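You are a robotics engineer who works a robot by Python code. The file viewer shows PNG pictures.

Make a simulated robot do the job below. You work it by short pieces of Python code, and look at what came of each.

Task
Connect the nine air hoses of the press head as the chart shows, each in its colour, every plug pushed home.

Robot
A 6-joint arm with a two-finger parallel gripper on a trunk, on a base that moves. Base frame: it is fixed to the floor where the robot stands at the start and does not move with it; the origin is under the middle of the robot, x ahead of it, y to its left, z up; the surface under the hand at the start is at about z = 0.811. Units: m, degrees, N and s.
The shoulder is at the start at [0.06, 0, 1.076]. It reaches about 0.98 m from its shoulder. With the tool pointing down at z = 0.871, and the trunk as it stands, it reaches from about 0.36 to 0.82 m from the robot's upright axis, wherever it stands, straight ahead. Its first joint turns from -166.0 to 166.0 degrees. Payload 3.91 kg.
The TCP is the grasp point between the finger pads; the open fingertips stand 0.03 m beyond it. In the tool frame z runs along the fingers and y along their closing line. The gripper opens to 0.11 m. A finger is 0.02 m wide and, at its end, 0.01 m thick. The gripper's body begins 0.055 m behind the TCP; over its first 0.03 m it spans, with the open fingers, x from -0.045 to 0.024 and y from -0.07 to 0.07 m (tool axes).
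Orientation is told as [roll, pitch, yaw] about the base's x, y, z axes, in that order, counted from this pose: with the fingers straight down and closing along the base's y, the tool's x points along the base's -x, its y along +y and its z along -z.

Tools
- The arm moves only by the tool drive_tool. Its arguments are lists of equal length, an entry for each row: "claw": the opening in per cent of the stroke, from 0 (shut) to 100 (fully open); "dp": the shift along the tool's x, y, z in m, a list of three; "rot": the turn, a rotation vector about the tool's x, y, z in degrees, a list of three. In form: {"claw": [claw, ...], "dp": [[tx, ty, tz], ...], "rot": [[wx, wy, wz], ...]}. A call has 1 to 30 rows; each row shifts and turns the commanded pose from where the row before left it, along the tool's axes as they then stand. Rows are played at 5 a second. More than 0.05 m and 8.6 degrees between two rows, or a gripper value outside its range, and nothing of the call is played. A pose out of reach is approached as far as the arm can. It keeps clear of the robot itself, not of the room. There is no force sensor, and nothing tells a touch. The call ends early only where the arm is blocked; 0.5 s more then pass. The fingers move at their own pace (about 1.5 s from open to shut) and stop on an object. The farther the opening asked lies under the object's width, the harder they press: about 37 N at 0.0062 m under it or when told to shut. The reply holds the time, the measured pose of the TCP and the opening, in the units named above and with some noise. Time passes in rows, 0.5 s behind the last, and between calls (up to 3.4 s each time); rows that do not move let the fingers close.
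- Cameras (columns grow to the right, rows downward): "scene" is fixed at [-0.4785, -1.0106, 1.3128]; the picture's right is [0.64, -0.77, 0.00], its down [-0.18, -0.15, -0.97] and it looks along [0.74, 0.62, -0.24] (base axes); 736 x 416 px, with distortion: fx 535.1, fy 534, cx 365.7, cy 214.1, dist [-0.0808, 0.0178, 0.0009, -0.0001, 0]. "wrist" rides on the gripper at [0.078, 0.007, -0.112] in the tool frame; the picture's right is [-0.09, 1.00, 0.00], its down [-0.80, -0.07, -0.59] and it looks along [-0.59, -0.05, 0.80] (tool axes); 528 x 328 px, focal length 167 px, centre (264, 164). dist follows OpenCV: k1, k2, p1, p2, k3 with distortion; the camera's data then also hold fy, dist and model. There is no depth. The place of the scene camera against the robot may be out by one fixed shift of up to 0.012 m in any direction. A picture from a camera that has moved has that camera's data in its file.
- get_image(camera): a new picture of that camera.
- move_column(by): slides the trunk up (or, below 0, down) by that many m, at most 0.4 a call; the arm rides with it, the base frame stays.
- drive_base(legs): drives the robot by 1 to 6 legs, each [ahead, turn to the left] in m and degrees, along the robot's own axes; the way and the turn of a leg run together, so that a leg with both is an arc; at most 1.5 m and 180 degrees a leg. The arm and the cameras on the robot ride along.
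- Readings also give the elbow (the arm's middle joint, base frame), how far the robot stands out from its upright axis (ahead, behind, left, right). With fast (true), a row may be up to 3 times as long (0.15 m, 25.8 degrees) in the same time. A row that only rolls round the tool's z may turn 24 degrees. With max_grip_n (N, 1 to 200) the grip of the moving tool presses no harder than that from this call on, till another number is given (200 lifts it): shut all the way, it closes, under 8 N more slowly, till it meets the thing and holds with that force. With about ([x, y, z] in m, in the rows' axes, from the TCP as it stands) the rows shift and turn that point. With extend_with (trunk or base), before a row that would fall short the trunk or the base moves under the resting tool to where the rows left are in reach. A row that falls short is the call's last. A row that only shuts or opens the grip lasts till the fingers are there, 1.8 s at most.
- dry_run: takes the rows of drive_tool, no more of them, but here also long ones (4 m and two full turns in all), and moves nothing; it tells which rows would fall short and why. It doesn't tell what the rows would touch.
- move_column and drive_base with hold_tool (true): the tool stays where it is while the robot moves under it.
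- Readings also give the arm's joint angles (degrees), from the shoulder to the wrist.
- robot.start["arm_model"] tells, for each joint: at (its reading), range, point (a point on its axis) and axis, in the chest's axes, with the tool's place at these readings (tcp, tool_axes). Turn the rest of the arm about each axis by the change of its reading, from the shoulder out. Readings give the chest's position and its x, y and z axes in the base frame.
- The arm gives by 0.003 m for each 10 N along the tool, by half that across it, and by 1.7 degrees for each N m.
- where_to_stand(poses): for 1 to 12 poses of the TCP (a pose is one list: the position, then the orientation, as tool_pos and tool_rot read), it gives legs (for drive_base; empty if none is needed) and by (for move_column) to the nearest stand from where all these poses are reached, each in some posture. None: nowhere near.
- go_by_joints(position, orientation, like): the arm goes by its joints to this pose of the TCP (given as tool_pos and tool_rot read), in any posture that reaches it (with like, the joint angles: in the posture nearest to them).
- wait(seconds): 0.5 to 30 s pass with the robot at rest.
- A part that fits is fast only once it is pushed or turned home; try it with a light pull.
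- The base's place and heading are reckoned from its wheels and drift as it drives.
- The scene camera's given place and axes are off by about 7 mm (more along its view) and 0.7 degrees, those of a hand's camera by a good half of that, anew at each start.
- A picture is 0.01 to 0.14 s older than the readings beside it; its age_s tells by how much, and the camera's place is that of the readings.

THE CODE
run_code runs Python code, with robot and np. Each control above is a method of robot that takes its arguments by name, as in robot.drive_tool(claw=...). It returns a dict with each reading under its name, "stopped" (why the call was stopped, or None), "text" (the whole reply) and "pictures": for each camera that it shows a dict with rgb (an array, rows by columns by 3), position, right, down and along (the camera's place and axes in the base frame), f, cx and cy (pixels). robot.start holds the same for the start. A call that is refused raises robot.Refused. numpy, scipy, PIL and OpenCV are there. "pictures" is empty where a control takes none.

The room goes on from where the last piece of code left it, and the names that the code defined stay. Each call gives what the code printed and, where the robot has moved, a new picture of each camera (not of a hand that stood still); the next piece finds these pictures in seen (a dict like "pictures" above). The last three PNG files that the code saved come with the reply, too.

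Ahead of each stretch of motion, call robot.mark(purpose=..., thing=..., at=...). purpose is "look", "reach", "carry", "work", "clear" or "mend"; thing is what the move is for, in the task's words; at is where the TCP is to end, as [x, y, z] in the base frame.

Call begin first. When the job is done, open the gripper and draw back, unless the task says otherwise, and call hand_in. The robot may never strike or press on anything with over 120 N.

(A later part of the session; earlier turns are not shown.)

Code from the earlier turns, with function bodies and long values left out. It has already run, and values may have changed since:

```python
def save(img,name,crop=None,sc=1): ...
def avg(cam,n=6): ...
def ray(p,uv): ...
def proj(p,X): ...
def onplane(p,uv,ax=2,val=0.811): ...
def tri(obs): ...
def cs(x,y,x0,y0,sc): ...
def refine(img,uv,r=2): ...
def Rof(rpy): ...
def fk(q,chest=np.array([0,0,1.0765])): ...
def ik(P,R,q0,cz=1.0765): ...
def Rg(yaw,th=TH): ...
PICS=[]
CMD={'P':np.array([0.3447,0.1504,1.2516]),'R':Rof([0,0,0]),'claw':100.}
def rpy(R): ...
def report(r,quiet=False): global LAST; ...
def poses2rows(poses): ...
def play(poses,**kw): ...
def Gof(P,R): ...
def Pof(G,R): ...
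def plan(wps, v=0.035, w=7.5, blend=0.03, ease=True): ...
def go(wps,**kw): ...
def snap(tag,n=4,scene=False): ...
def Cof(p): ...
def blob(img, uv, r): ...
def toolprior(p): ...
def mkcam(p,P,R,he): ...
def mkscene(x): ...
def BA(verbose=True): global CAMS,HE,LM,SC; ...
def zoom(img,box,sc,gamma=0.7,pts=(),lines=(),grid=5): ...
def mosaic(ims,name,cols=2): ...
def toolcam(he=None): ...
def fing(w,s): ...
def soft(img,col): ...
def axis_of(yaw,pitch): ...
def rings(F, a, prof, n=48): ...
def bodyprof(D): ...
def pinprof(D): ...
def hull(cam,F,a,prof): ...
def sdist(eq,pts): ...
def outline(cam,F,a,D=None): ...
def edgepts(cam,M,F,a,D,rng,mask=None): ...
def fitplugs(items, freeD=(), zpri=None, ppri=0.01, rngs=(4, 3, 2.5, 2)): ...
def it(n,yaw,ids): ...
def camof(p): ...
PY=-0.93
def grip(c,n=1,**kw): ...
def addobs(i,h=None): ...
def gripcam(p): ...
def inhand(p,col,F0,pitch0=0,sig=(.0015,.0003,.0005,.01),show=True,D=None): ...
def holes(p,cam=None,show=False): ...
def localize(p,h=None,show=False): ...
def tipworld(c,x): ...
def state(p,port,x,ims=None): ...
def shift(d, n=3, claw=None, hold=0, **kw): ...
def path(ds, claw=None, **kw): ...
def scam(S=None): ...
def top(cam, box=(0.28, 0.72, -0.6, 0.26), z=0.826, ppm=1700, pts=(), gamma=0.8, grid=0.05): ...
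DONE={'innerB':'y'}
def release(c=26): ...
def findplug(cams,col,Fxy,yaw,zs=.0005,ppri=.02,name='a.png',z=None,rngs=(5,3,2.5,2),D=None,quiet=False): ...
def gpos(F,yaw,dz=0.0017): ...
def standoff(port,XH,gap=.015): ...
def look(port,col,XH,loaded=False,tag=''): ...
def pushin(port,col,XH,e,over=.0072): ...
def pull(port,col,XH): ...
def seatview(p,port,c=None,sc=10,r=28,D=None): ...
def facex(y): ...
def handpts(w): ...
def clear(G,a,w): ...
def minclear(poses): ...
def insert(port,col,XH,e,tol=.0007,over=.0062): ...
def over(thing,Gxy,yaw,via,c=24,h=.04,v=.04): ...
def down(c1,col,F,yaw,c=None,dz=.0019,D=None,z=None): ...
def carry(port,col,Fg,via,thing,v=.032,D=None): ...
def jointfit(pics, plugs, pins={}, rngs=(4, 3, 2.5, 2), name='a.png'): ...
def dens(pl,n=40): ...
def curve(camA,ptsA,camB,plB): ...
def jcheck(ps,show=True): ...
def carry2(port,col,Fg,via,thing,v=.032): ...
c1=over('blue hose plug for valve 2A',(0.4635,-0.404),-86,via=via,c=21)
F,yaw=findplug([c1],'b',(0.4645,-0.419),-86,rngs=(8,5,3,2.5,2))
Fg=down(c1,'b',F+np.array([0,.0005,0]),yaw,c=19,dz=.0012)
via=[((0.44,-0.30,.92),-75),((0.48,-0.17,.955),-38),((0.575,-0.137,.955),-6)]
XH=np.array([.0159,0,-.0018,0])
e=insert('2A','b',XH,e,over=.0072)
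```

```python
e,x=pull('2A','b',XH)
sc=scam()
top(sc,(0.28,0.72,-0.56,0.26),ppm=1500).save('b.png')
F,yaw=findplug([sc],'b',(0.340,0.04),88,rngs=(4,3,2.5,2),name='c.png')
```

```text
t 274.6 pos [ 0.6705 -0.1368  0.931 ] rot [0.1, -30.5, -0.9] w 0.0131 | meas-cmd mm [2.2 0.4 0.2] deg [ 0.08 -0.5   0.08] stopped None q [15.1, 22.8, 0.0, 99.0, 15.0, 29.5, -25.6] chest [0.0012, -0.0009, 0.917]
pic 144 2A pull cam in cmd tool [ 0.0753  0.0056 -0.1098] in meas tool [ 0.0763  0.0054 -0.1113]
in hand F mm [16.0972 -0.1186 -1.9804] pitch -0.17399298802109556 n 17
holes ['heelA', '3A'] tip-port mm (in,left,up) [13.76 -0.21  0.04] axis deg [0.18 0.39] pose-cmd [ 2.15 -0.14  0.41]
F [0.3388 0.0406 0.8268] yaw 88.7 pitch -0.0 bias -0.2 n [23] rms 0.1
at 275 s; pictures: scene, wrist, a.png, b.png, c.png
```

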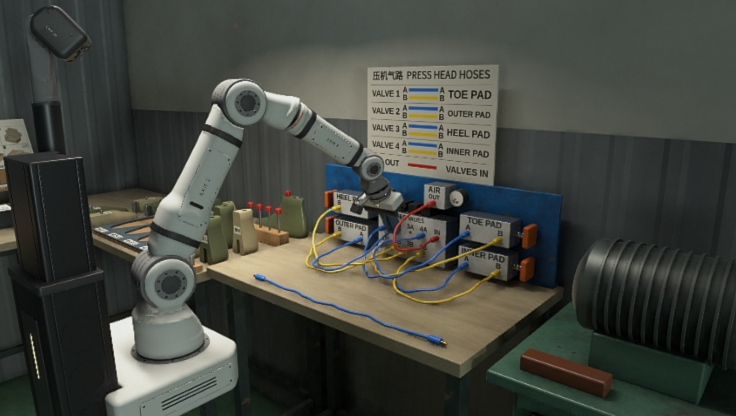

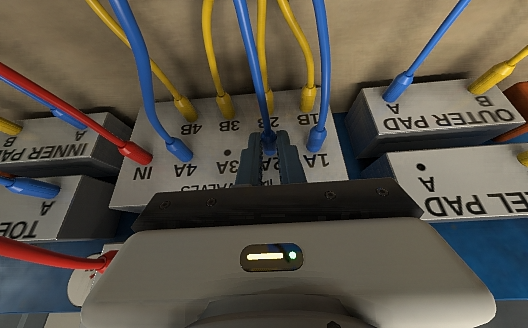

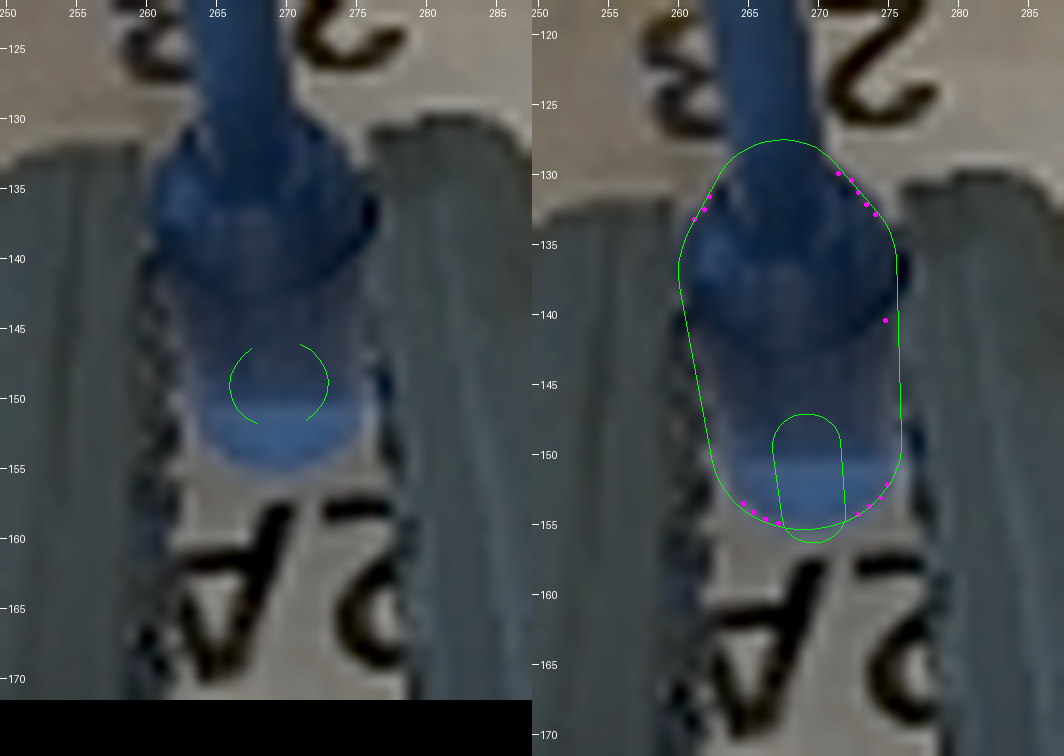

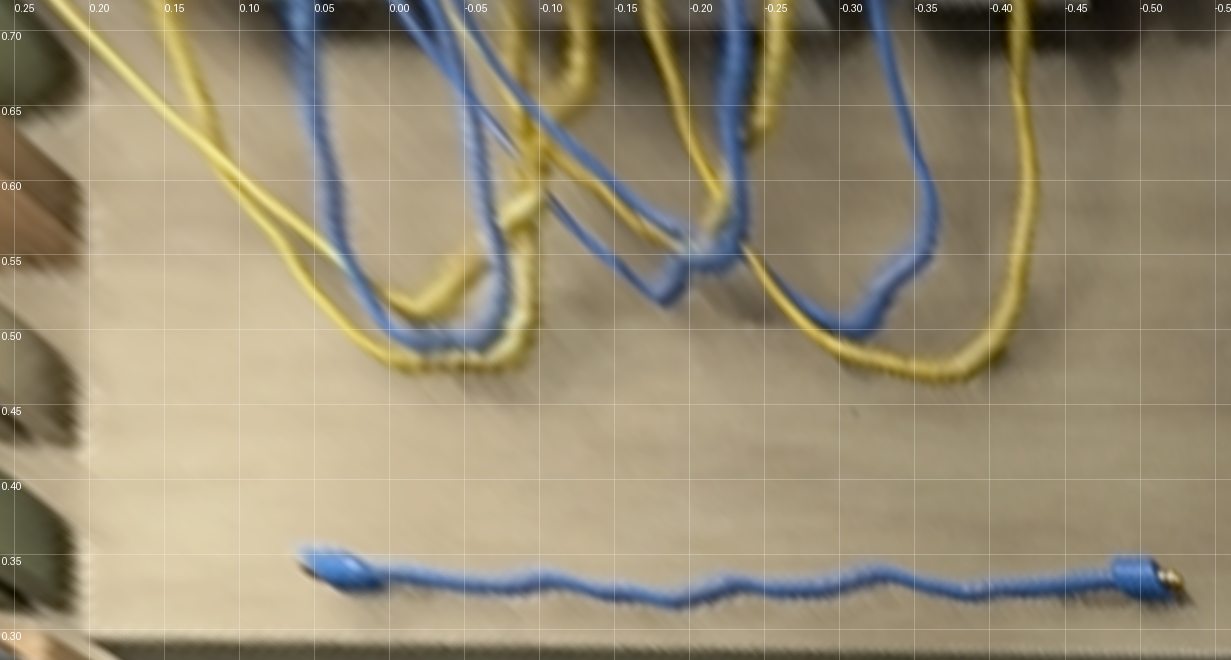

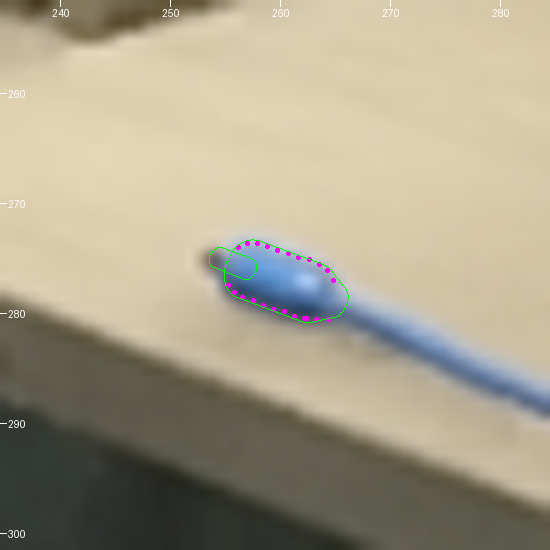

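```python
DONE['2A']='b'
print([ (j['range']) for j in robot.start['arm_model']['joints']] if 'joints' in robot.start['arm_model'] else robot.start['arm_model'])
via=[((0.58,-0.11,.975),12),((0.42,-0.01,.925),68)]
G0=Gof(CMD['P'],CMD['R'])
ps=plan([(G0+[-.022,0,.036],(0,-30,PY),20)]+[(g,(0,-30,y),24) for g,y in via]+[((0.339,0.02,.8685),(0,-30,89),24),((0.339,0.026,.828),(0,-30,89),24)],v=.04,blend=.04)
Q=jcheck(ps);print(len(ps),minclear(ps));print(Q[-5:].round())
print(robot.dry_run(**poses2rows(ps))['text'])
```

```text
{'at': [-27.85, -12.47, 0.0, 111.19, 0.0, 81.28, 27.85], 'range': [[-164.0, 164.0], [-84.0, 118.0], [0.0, 0.0], [2.0, 147.0], [-164.0, 164.0], [-115.0, 115.0], [-172.0, 172.0]], 'point': [[0.06, 0.0, -0.1598], [0.06, 0.0, 0.0002], [0.0371, -0.0121, 0.1173], [0.0163, -0.0231, 0.3989], [0.1248, 0.0342, 0.4183], [0.3447, 0.1504, 0.3801], [0.3447, 0.1504, 0.3101]], 'axis': [[0.0, 0.0, -1.0], [-0.4671, 0.8842, 0.0], [0.0, 0.0, 0.0], [-0.4671, 0.8842, 0.0], [0.874, 0.4617, -0.1517], [-0.4671, 0.8842, -0.0001], [0.0, -0.0001, -1.0]], 'slides': [False, False, False, False, False, False, False], 'tcp': [0.3447, 0.1504, 0.1751], 'tool_axes': [[-1.0, -0.0001, 0.0], [-0.0001, 1.0, -0.0001], [0.0, -0.0001, -1.0]]}
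q min [  15.   -3.    0.  100.   14.   31. -136.] max [ 21.  21.   0. 144.  39.  58. -24.] max step [ 1.  5.  0.  4.  4.  4. 10.]
17 {'tip': 14, 'finger': 27, 'root': 55, 'rail': 47, 'lump': 26, 'cam': 151, 'wrist': 103}
[[  20.   -3.    0.  133.   36.   58. -116.]
 [  20.   -3.    0.  137.   35.   58. -124.]
 [  19.   -2.    0.  141.   35.   57. -130.]
 [  18.    1.    0.  143.   37.   52. -134.]
 [  18.    2.    0.  144.   39.   50. -136.]]
every row is in reach
at 275 s; pictures: scene, wrist
```

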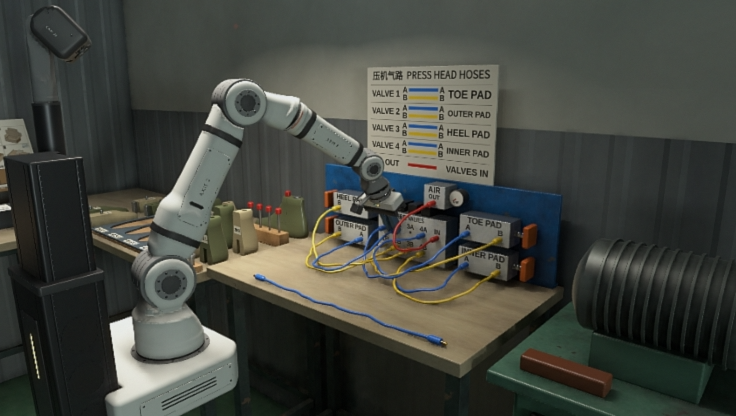

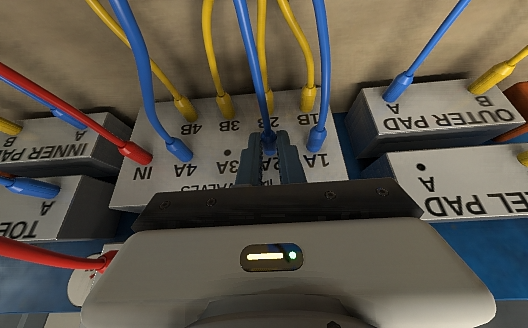

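```python
release(20)
c1=over('blue hose plug for heel pad A',(0.339,0.026),89,via=via,c=24)
F,yaw=findplug([c1],'b',(0.339,0.0406),89,rngs=(8,5,3,2.5,2))
```

```text
t 275.2 pos [ 0.6677 -0.1383  0.9317] rot [0.5, -30.1, -1.0] w 0.0224 | meas-cmd mm [-0.6 -1.1  0.9] deg [ 0.43 -0.11  0.18] stopped None q [15.3, 22.7, 0.0, 99.2, 15.5, 29.8, -26.0] chest [-0.0004, 0.0003, 0.9169]
{'tip': 14, 'finger': 27, 'root': 55, 'rail': 47, 'lump': 26, 'cam': 151, 'wrist': 103}
t 278.9 pos [0.3376 0.0067 0.8914] rot [-0.1, -30.4, 89.1] w 0.0259 | meas-cmd mm [-1.1 -0.3  0.4] deg [ 0.4  -0.09  0.05] stopped None q [19.4, -2.8, 0.0, 140.9, 34.6, 57.6, -131.3] chest [-0.0006, 0.0003, 0.9169]
pic 145 over blue hose plug for heel pad A cam in cmd tool [ 0.0798  0.006  -0.1123] in meas tool [ 0.0789  0.0049 -0.1124]
F [0.3387 0.0423 0.8268] yaw 89.5 pitch -0.4 bias -0.08 n [57] rms 0.13
at 279 s; pictures: scene, wrist, b.png, a.png
```

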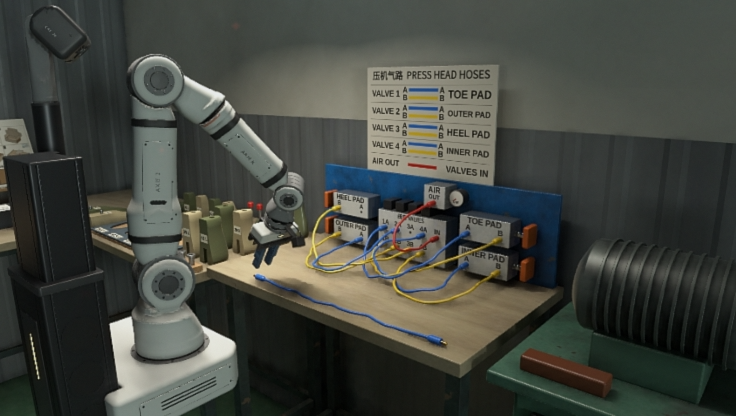

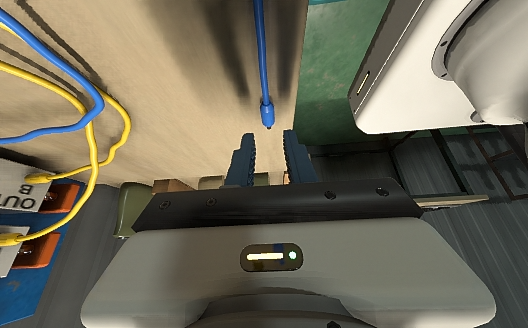

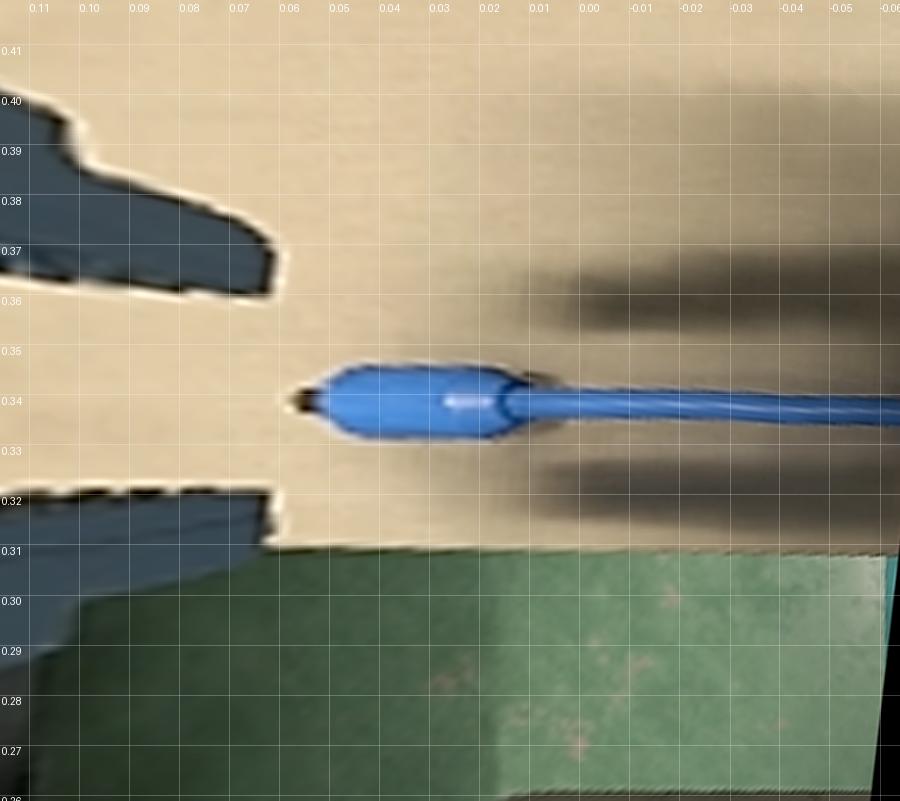

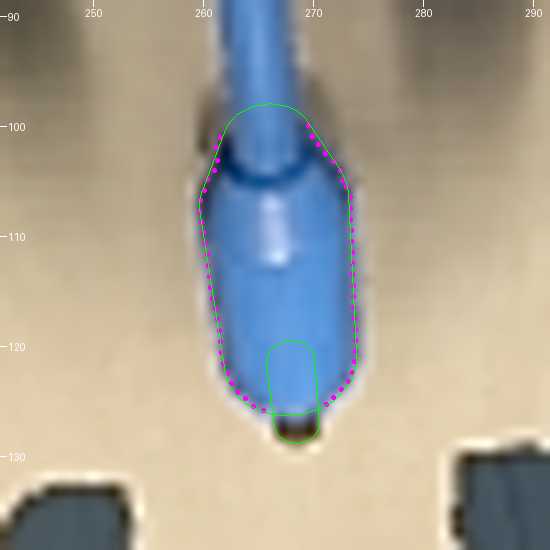

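```python
Fg=down(c1,'b',F+np.array([.0005,-.0005,0]),yaw,dz=.0012)
```

```text
t 280.3 pos [0.3386 0.0127 0.8521] rot [-0.1, -30.4, 89.4] w 0.0259 | meas-cmd mm [-0.4 -1.6  1.6] deg [ 0.4  -0.09 -0.15] stopped None q [18.0, 2.5, 0.0, 143.8, 38.6, 50.7, -136.8] chest [-0.0007, 0.0003, 0.9169]
pic 146 at plug cam in cmd tool [ 0.0801  0.0069 -0.1113] in meas tool [ 0.0788  0.0061 -0.1097]
F [0.3389 0.0429 0.8262] yaw 89.2 pitch -0.6 bias -0.12 n [57, 55] rms 0.17
F in grip frame [16.3357  0.3138 -2.3492] G real [0.339  0.0265 0.8284]
at 280 s; pictures: scene, wrist, a.png
```

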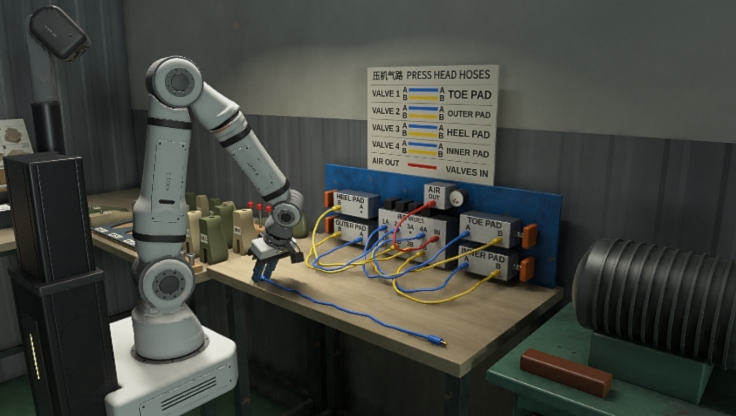

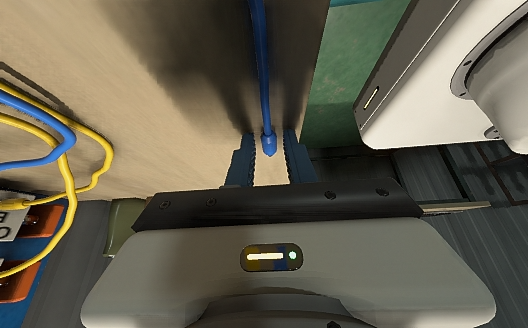

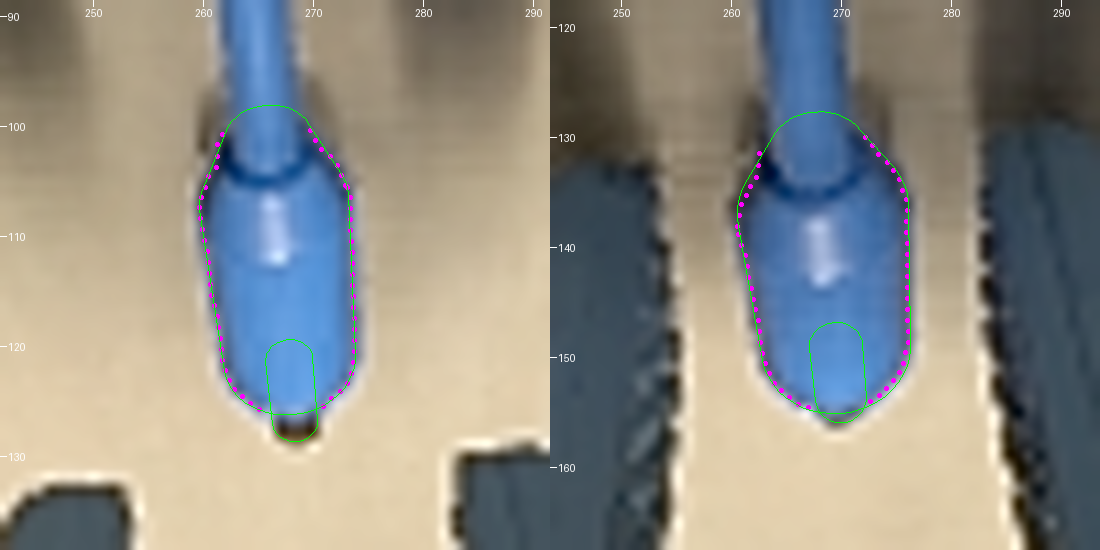

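```python
Fg=np.array([.0158,0,-.002])
via=[((0.42,0.05,.905),72),((0.52,0.033,.955),38),((0.595,0.003,.958),8)]
XH,e=carry('heelA','b',Fg,via,'blue hose plug to heel pad A')
print(XH,e)
```

```text
t 281.1 pos [0.3389 0.0127 0.852 ] rot [-0.1, -30.4, 89.4] w 0.0134 | meas-cmd mm [-0.1 -1.6  1.5] deg [ 0.4  -0.09 -0.15] stopped None q [18.0, 2.5, 0.0, 143.8, 38.6, 50.7, -136.8] chest [-0.0006, 0.0003, 0.9169]
pic 147 gripped cam in cmd tool [ 0.0801  0.0067 -0.1113] in meas tool [ 0.0788  0.0062 -0.1098]
in hand F mm [15.7295  0.4379 -2.0712] pitch -0.04454226205792187 n 18
{'tip': 33, 'finger': 47, 'root': 74, 'rail': 66, 'lump': 46, 'cam': 170, 'wrist': 123}
t 285.0 pos [ 0.6441 -0.0017  0.9619] rot [0.6, -30.2, -0.9] w 0.0134 | meas-cmd mm [ 0.3 -0.9  0.3] deg [ 0.52 -0.21  0.33] stopped None q [0.3, 15.3, 0.0, 104.8, 0.3, 29.8, 0.3] chest [-0.0006, 0.0003, 0.9169]
pic 148 heelA  cam in cmd tool [ 0.0775  0.0039 -0.1113] in meas tool [ 0.0775  0.006  -0.1115]
in hand F mm [16.0921 -0.0834 -2.3828] pitch -0.3095943457411551 n 17
holes ['heelA', '3A'] tip-port mm (in,left,up) [-15.26  -1.24   0.67] axis deg [0.23 0.11] pose-cmd [-0.29 -1.37  0.61]
[ 0.0159  0.     -0.0021  0.    ] [-0.0153 -0.0012  0.0007]
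at 285 s; pictures: scene, wrist, b.png, a.png
```

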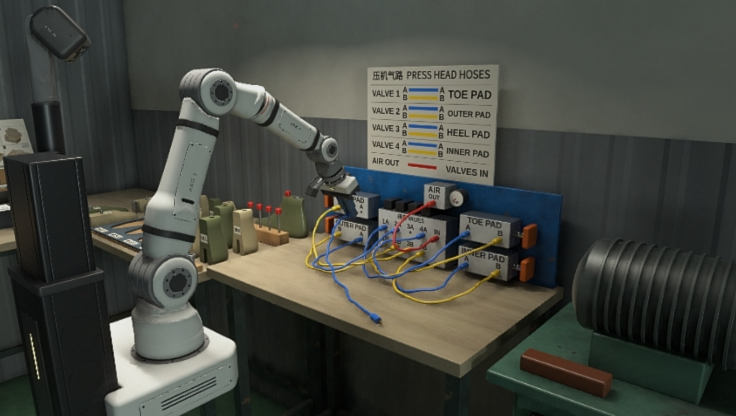

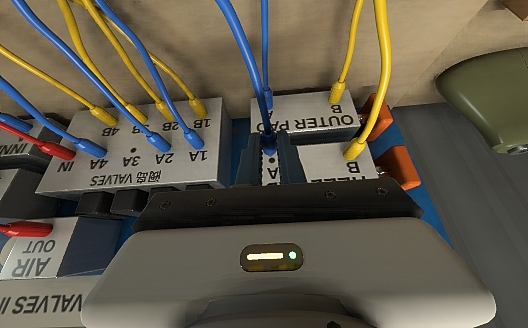

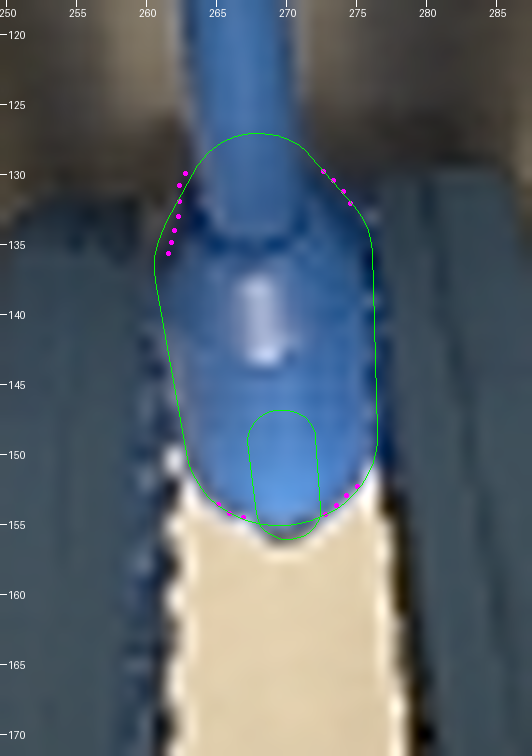

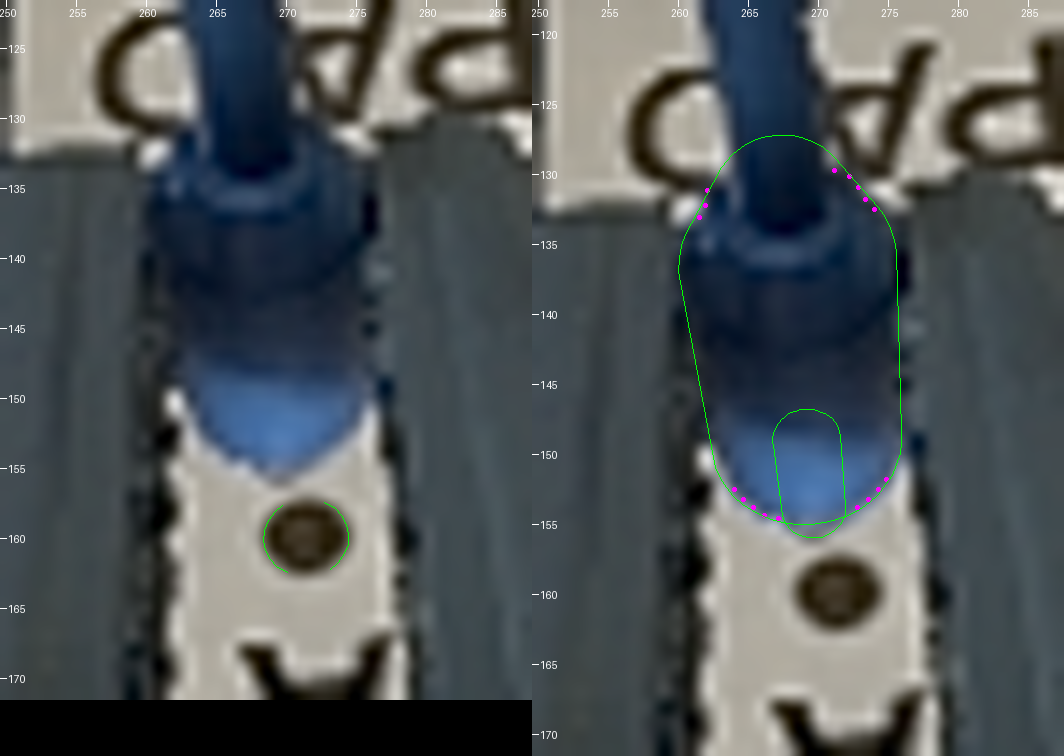

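```python
XH=np.array([.0158,0,-.0021,0])
e=state(PICS[-1],'heelA',XH);e[2]*=1.5
e=insert('heelA','b',XH,e,over=.0072)
```

```text
holes ['heelA', '3A'] tip-port mm (in,left,up) [-15.39  -1.24   0.64] axis deg [0.23 0.11] pose-cmd [-0.29 -1.37  0.61]
t 286.1 pos [ 0.6567 -0.0014  0.9627] rot [0.4, -30.0, -0.9] w 0.0134 | meas-cmd mm [-0.3 -1.4  1.4] deg [ 0.35 -0.01  0.23] stopped None q [0.1, 17.0, 0.0, 102.4, 0.1, 30.7, 0.5] chest [-0.0003, 0.0003, 0.9169]
pic 149 heelA mouth cam in cmd tool [ 0.0778  0.0038 -0.1121] in meas tool [ 0.0783  0.006  -0.1107]
in hand F mm [16.1328 -0.0493 -2.2833] pitch -0.24745996094399408 n 16
holes ['3A'] tip-port mm (in,left,up) [-2.22  0.17  0.3 ] axis deg [0.24 0.05] pose-cmd [-0.3  -0.95  0.69]
t 287.7 pos [ 0.6637 -0.0008  0.9626] rot [0.4, -29.7, -1.0] w 0.0134 | meas-cmd mm [-3.  -0.5  1.6] deg [0.35 0.29 0.13] stopped None q [0.1, 18.2, 0.0, 100.6, 0.0, 31.5, 0.7] chest [-0.0008, 0.0002, 0.9169]
pic 150 heelA half cam in cmd tool [ 0.078   0.0034 -0.1129] in meas tool [ 0.0768  0.0046 -0.1096]
in hand F mm [15.9631 -0.1511 -2.3195] pitch -0.2631400856924822 n 17
holes ['3A'] tip-port mm (in,left,up) [ 5.32 -0.35  0.  ] axis deg [ 0.2  -0.28] pose-cmd [-2.48 -1.3   0.77]
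t 288.9 pos [ 0.673  -0.0016  0.9618] rot [0.2, -29.3, -0.9] w 0.0134 | meas-cmd mm [-6.6 -1.1  0.8] deg [0.18 0.7  0.13] stopped None q [0.1, 19.7, 0.0, 98.4, -0.4, 32.7, 1.1] chest [-0.0004, 0.0004, 0.9169]
pic 151 heelA home cam in cmd tool [ 0.08    0.0046 -0.1167] in meas tool [ 0.076   0.0062 -0.1118]
in hand F mm [15.0305 -0.1707 -2.17  ] pitch 0.07995274781509029 n 18
holes ['3A'] tip-port mm (in,left,up) [14.25 -0.28 -0.22] axis deg [ 0.09 -0.71] pose-cmd [-6.45 -1.1   0.76]
at 289 s; pictures: scene, wrist, a.png
```

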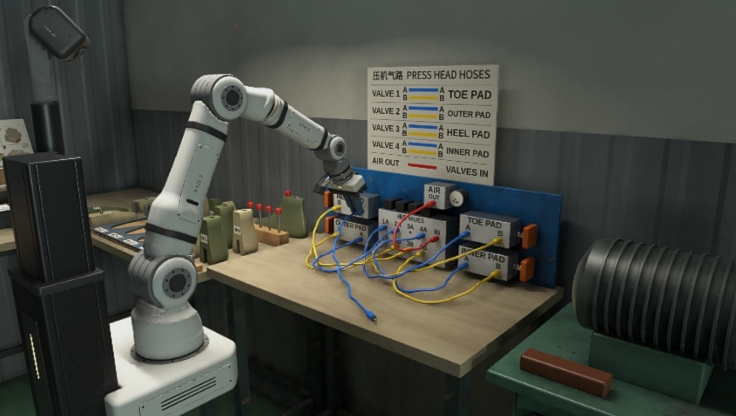

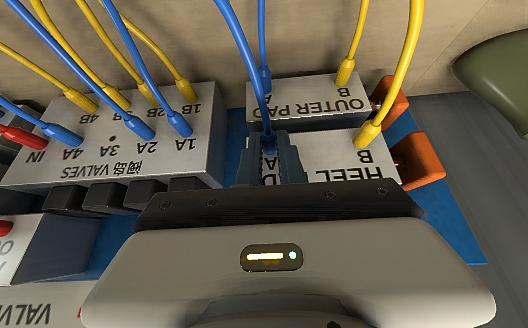

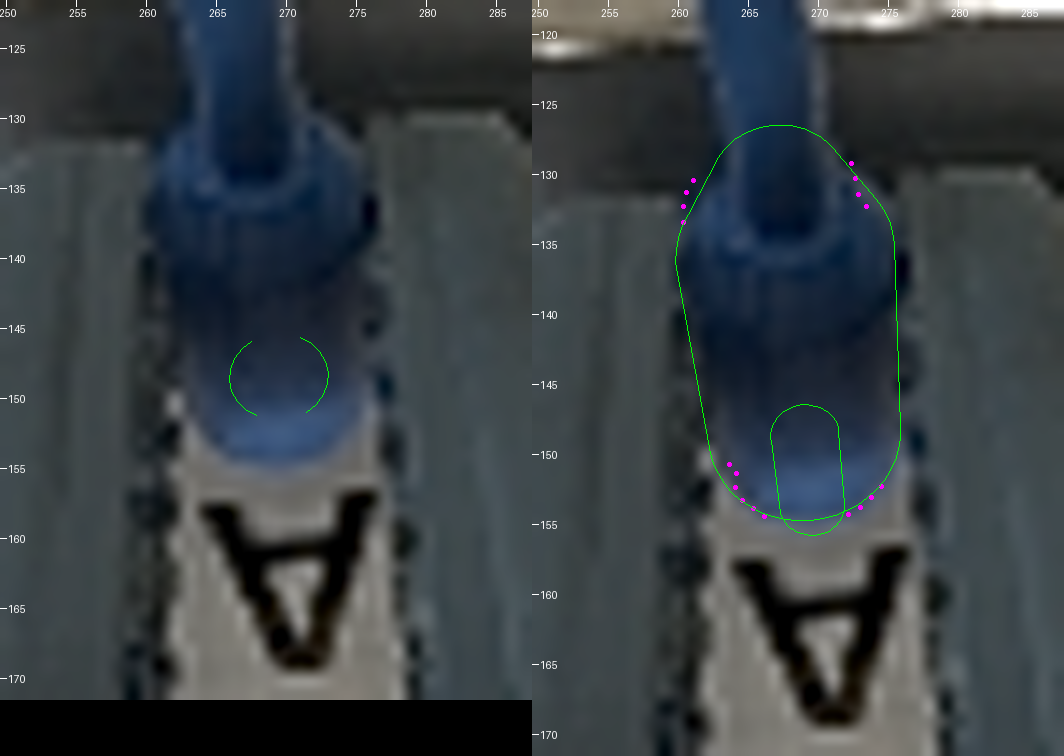

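```python
e,x=pull('heelA','b',XH)
sc=scam()
top(sc,(0.28,0.72,-0.56,0.26),ppm=1500).save('b.png')
F,yaw=findplug([sc],'b',(0.345,-0.335),-115,rngs=(6,4,3,2.5,2),name='c.png')
```

```text
t 289.7 pos [ 0.6738 -0.0015  0.9618] rot [0.3, -30.3, -1.0] w 0.0134 | meas-cmd mm [ 2.8 -1.1  0.8] deg [ 0.25 -0.3   0.08] stopped None q [0.0, 19.0, 0.0, 99.6, -0.6, 31.0, 1.3] chest [-0.0001, -0.0009, 0.9168]
pic 152 heelA pull cam in cmd tool [ 0.0761  0.0051 -0.1105] in meas tool [ 0.0784  0.0066 -0.1117]
in hand F mm [14.8462 -0.2882 -2.0603] pitch 0.20018510707376905 n 15
holes ['3A'] tip-port mm (in,left,up) [14.23 -0.32  0.  ] axis deg [-0.    0.33] pose-cmd [ 2.12 -1.23  0.46]
F [ 0.335  -0.3447  0.8268] yaw -119.1 pitch 0.1 bias -0.17 n [23] rms 0.1
at 290 s; pictures: scene, wrist, a.png, b.png, c.png
```

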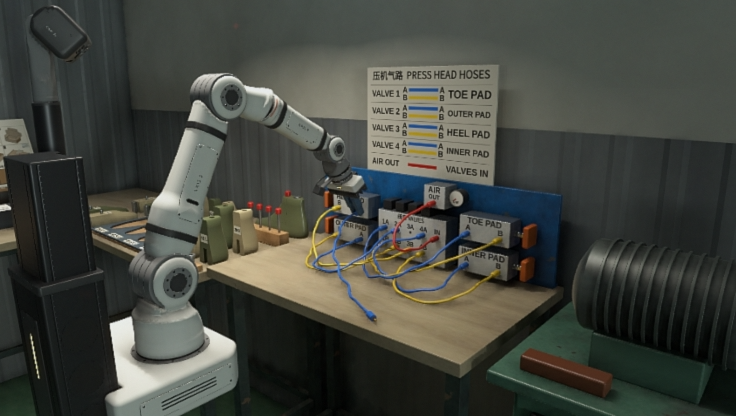

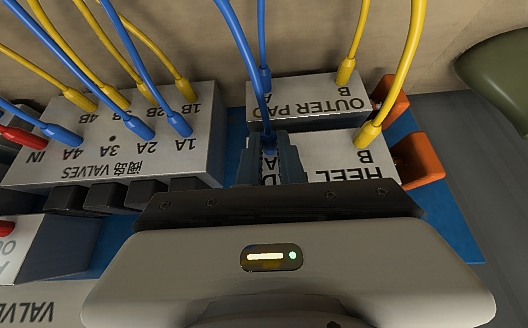

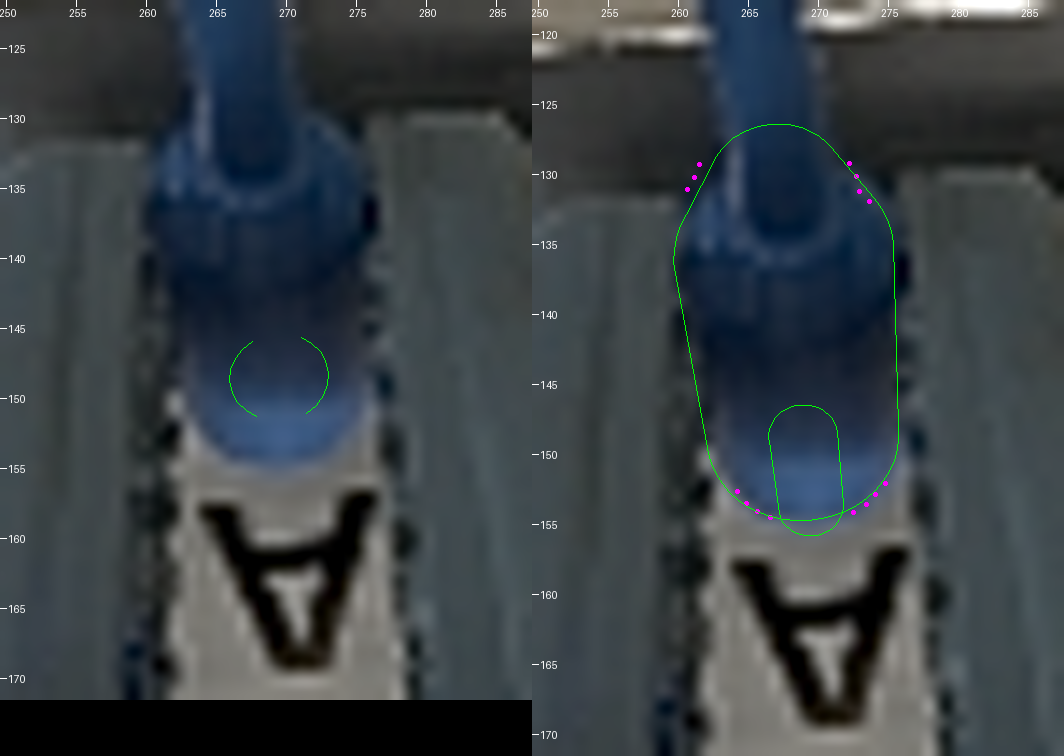

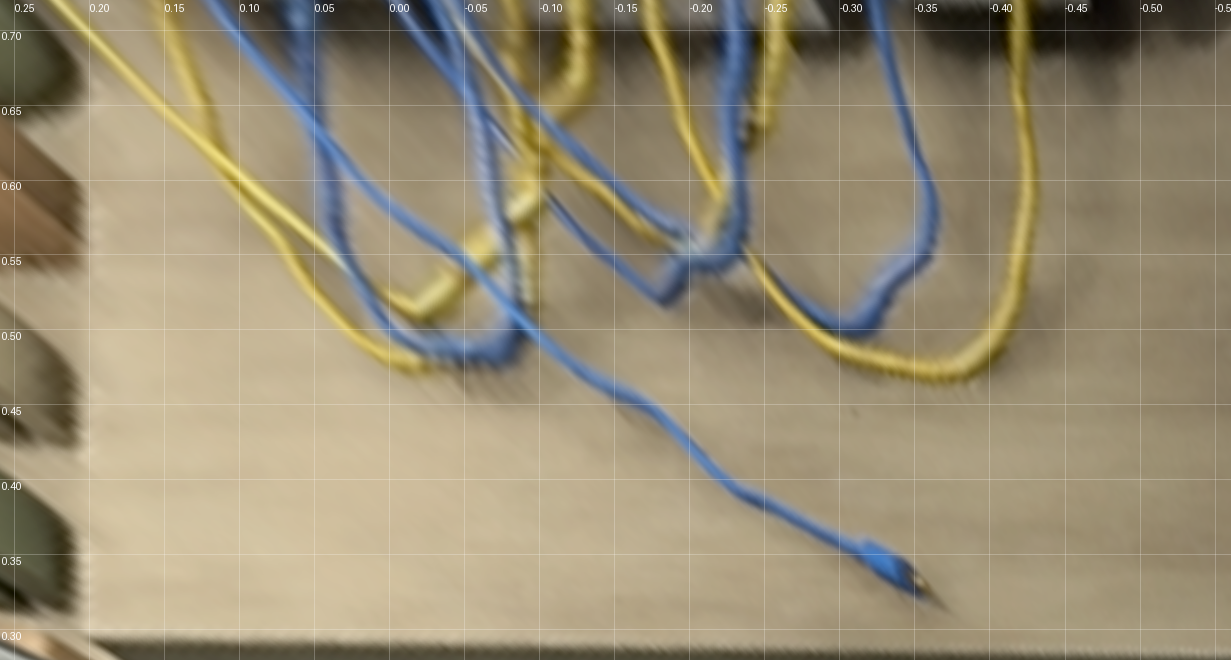

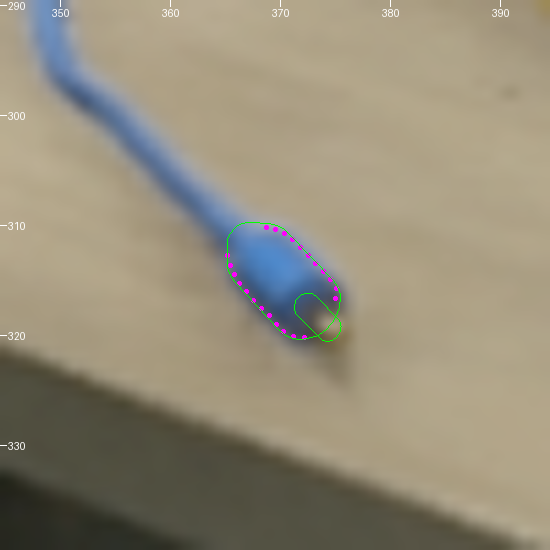

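```python
DONE['heelA']='b'
release(20)
via=[((0.55,-0.05,.98),-24),((0.405,-0.245,.925),-88)]
G0=Gof(CMD['P'],CMD['R'])
ps=plan([(G0+[-.022,0,.036],(0,-30,PY),20)]+[(g,(0,-30,y),24) for g,y in via]+[((0.347,-0.327,.8685),(0,-30,-117),24)],v=.04,blend=.04)
Q=jcheck(ps)
if Q[:,3].max()<143 and np.abs(np.diff(Q,axis=0)).max()<20:
    c1=over('blue hose plug for valve 3A',(0.344,-0.332),-117,via=via,c=24)
    F,yaw=findplug([c1],'b',(0.338,-0.345),-117,rngs=(8,5,3,2.5,2))
```

```text
t 290.5 pos [ 0.6699 -0.0005  0.9629] rot [0.3, -30.0, -1.0] w 0.0225 | meas-cmd mm [-1.1 -0.1  1.9] deg [ 0.26 -0.    0.08] stopped None q [0.0, 18.8, 0.0, 99.8, -0.5, 31.4, 1.2] chest [0.0004, 0.0007, 0.9169]
q min [ -0.  -2.   0. 100. -41.  33.   2.] max [ 33.  17.   0. 126.  -1.  50. 112.] max step [ 3.  5.  0.  5.  6.  2. 11.]
{'tip': 13, 'finger': 26, 'root': 54, 'rail': 46, 'lump': 25, 'cam': 150, 'wrist': 103}
t 294.7 pos [ 0.352  -0.3176  0.8913] rot [-0.2, -29.5, -116.7] w 0.0262 | meas-cmd mm [-0.6 -2.5  0.3] deg [ 0.52 -0.07  0.2 ] stopped None q [33.8, 11.5, 0.0, 123.0, -40.1, 49.4, 110.7] chest [0.0003, 0.0007, 0.9169]
pic 153 over blue hose plug for valve 3A cam in cmd tool [ 0.0756  0.0094 -0.1105] in meas tool [ 0.0789  0.0091 -0.1108]
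F [ 0.335  -0.3471  0.8268] yaw -118.2 pitch -0.3 bias -0.11 n [56] rms 0.12
at 295 s; pictures: scene, wrist, b.png, a.png
```

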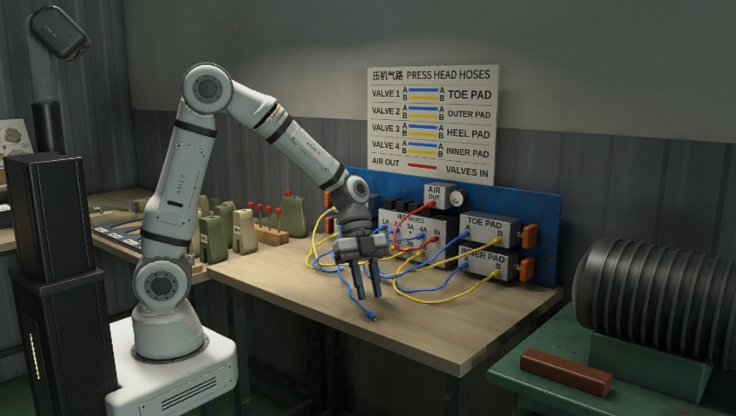

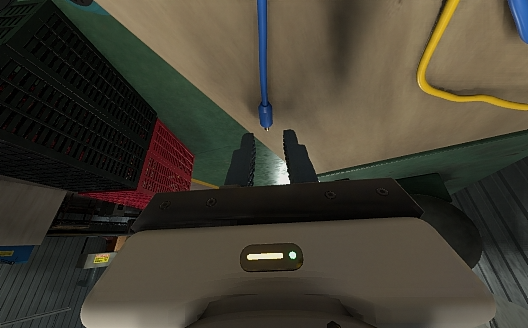

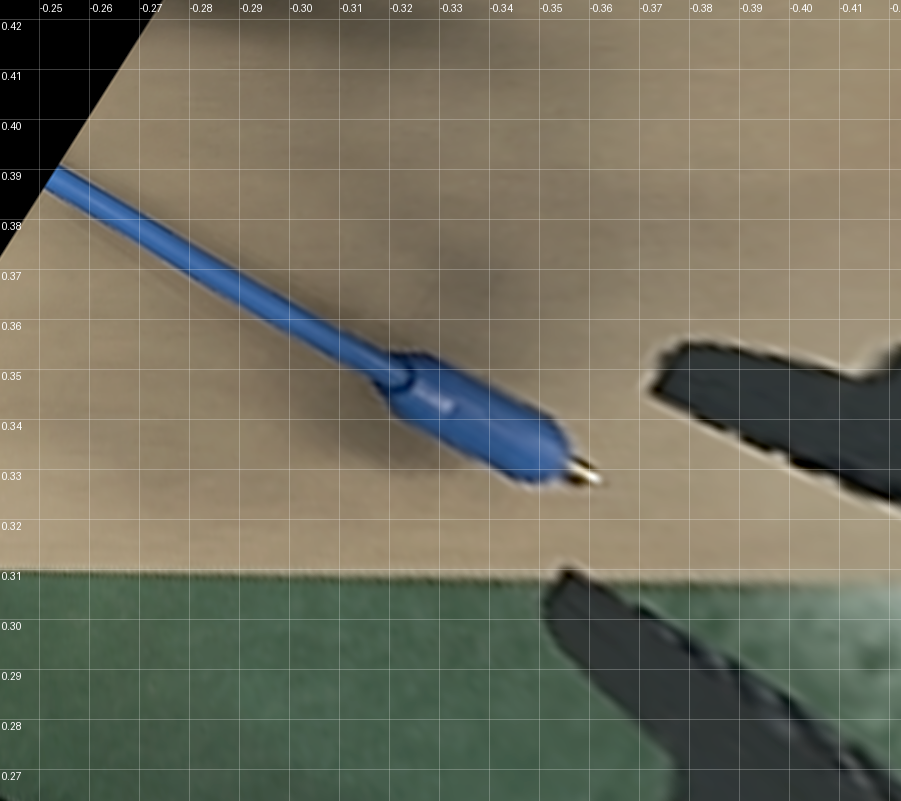

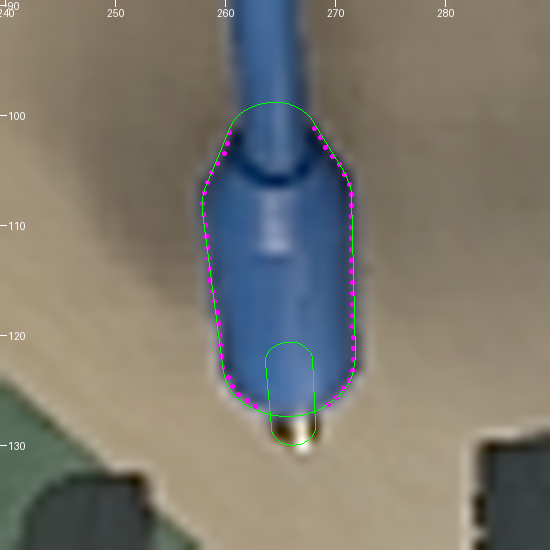

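```python
off=Gof(c1['P'],c1['R'])-Gof(CMD['P'],CMD['R']);print(off*1e3)
CMD['P']=CMD['P']+[0,-.0012,.0003]
Fg=down(c1,'b',F+np.array([0,.0004,0]),yaw,dz=.0014)
```

```text
[ 0.4145 -1.4731 -0.3032]
t 296.0 pos [ 0.3488 -0.3221  0.8516] rot [-0.1, -29.6, -117.9] w 0.0261 | meas-cmd mm [0.9 0.3 0.9] deg [ 0.39 -0.11  0.21] stopped None q [34.7, 15.8, 0.0, 124.8, -44.0, 44.9, 116.7] chest [0.0001, 0.0009, 0.917]
pic 154 at plug cam in cmd tool [ 0.0781  0.0074 -0.1118] in meas tool [ 0.0787  0.0072 -0.1102]
F [ 0.3346 -0.3476  0.8264] yaw -117.8 pitch -0.0 bias -0.24 n [56, 56] rms 0.34
F in grip frame [16.0811 -0.5356 -1.6761] G real [ 0.3426 -0.3336  0.8281]
at 296 s; pictures: scene, wrist, a.png
```

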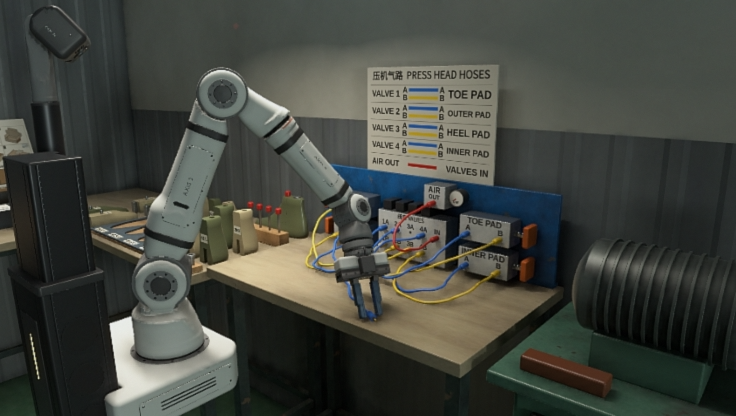

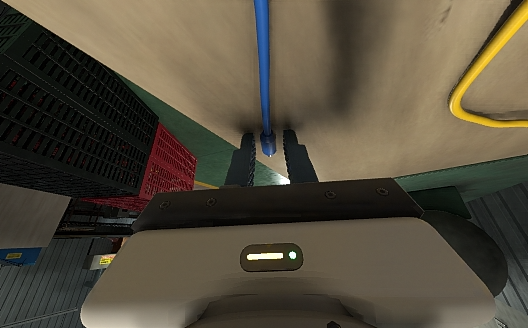

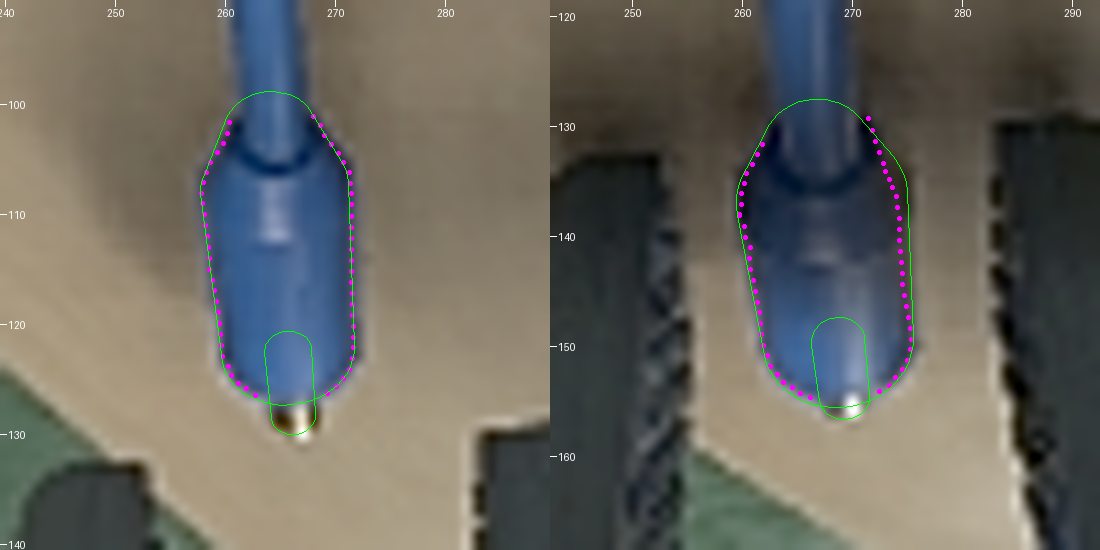

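```python
Fg=np.array([.0158,0,-.0018])
via=[((0.41,-0.235,.93),-78),((0.50,-0.165,.965),-32),((0.60,-0.172,.96),-3)]
XH,e=carry('3A','b',Fg,via,'blue hose plug to valve 3A')
print(XH,e)
```

```text
t 296.8 pos [ 0.3492 -0.3218  0.8516] rot [0.0, -29.6, -118.0] w 0.0133 | meas-cmd mm [1.3 0.6 0.9] deg [ 0.35 -0.19  0.16] stopped None q [34.6, 15.8, 0.0, 124.9, -44.1, 44.8, 116.8] chest [0.0003, 0.0008, 0.9169]
pic 155 gripped cam in cmd tool [ 0.0786  0.0075 -0.112 ] in meas tool [ 0.0788  0.007  -0.1101]
in hand F mm [18.2707 -0.3377 -2.0515] pitch -1.890276684480416 n 20
{'tip': 36, 'finger': 49, 'root': 77, 'rail': 69, 'lump': 48, 'cam': 173, 'wrist': 126}
t 301.4 pos [ 0.6393 -0.1782  0.9315] rot [0.0, -30.1, -1.0] w 0.0133 | meas-cmd mm [ 0.8  2.5 -0. ] deg [-0.   -0.1  -0.07] stopped None q [20.4, 20.7, 0.0, 102.1, 19.6, 30.1, -34.2] chest [0.0004, 0.0007, 0.9169]
pic 156 3A  cam in cmd tool [ 0.0786  0.0078 -0.11  ] in meas tool [ 0.0791  0.0051 -0.1106]
in hand F mm [17.9117 -0.13   -2.6113] pitch -0.20176844374951677 n 18
holes ['3A'] tip-port mm (in,left,up) [-14.63   1.64  -0.33] axis deg [-0.04  0.08] pose-cmd [ 0.39  1.65 -0.37]
[ 0.0185  0.     -0.0021  0.    ] [-0.0146  0.0016 -0.0003]
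at 302 s; pictures: scene, wrist, b.png, a.png
```

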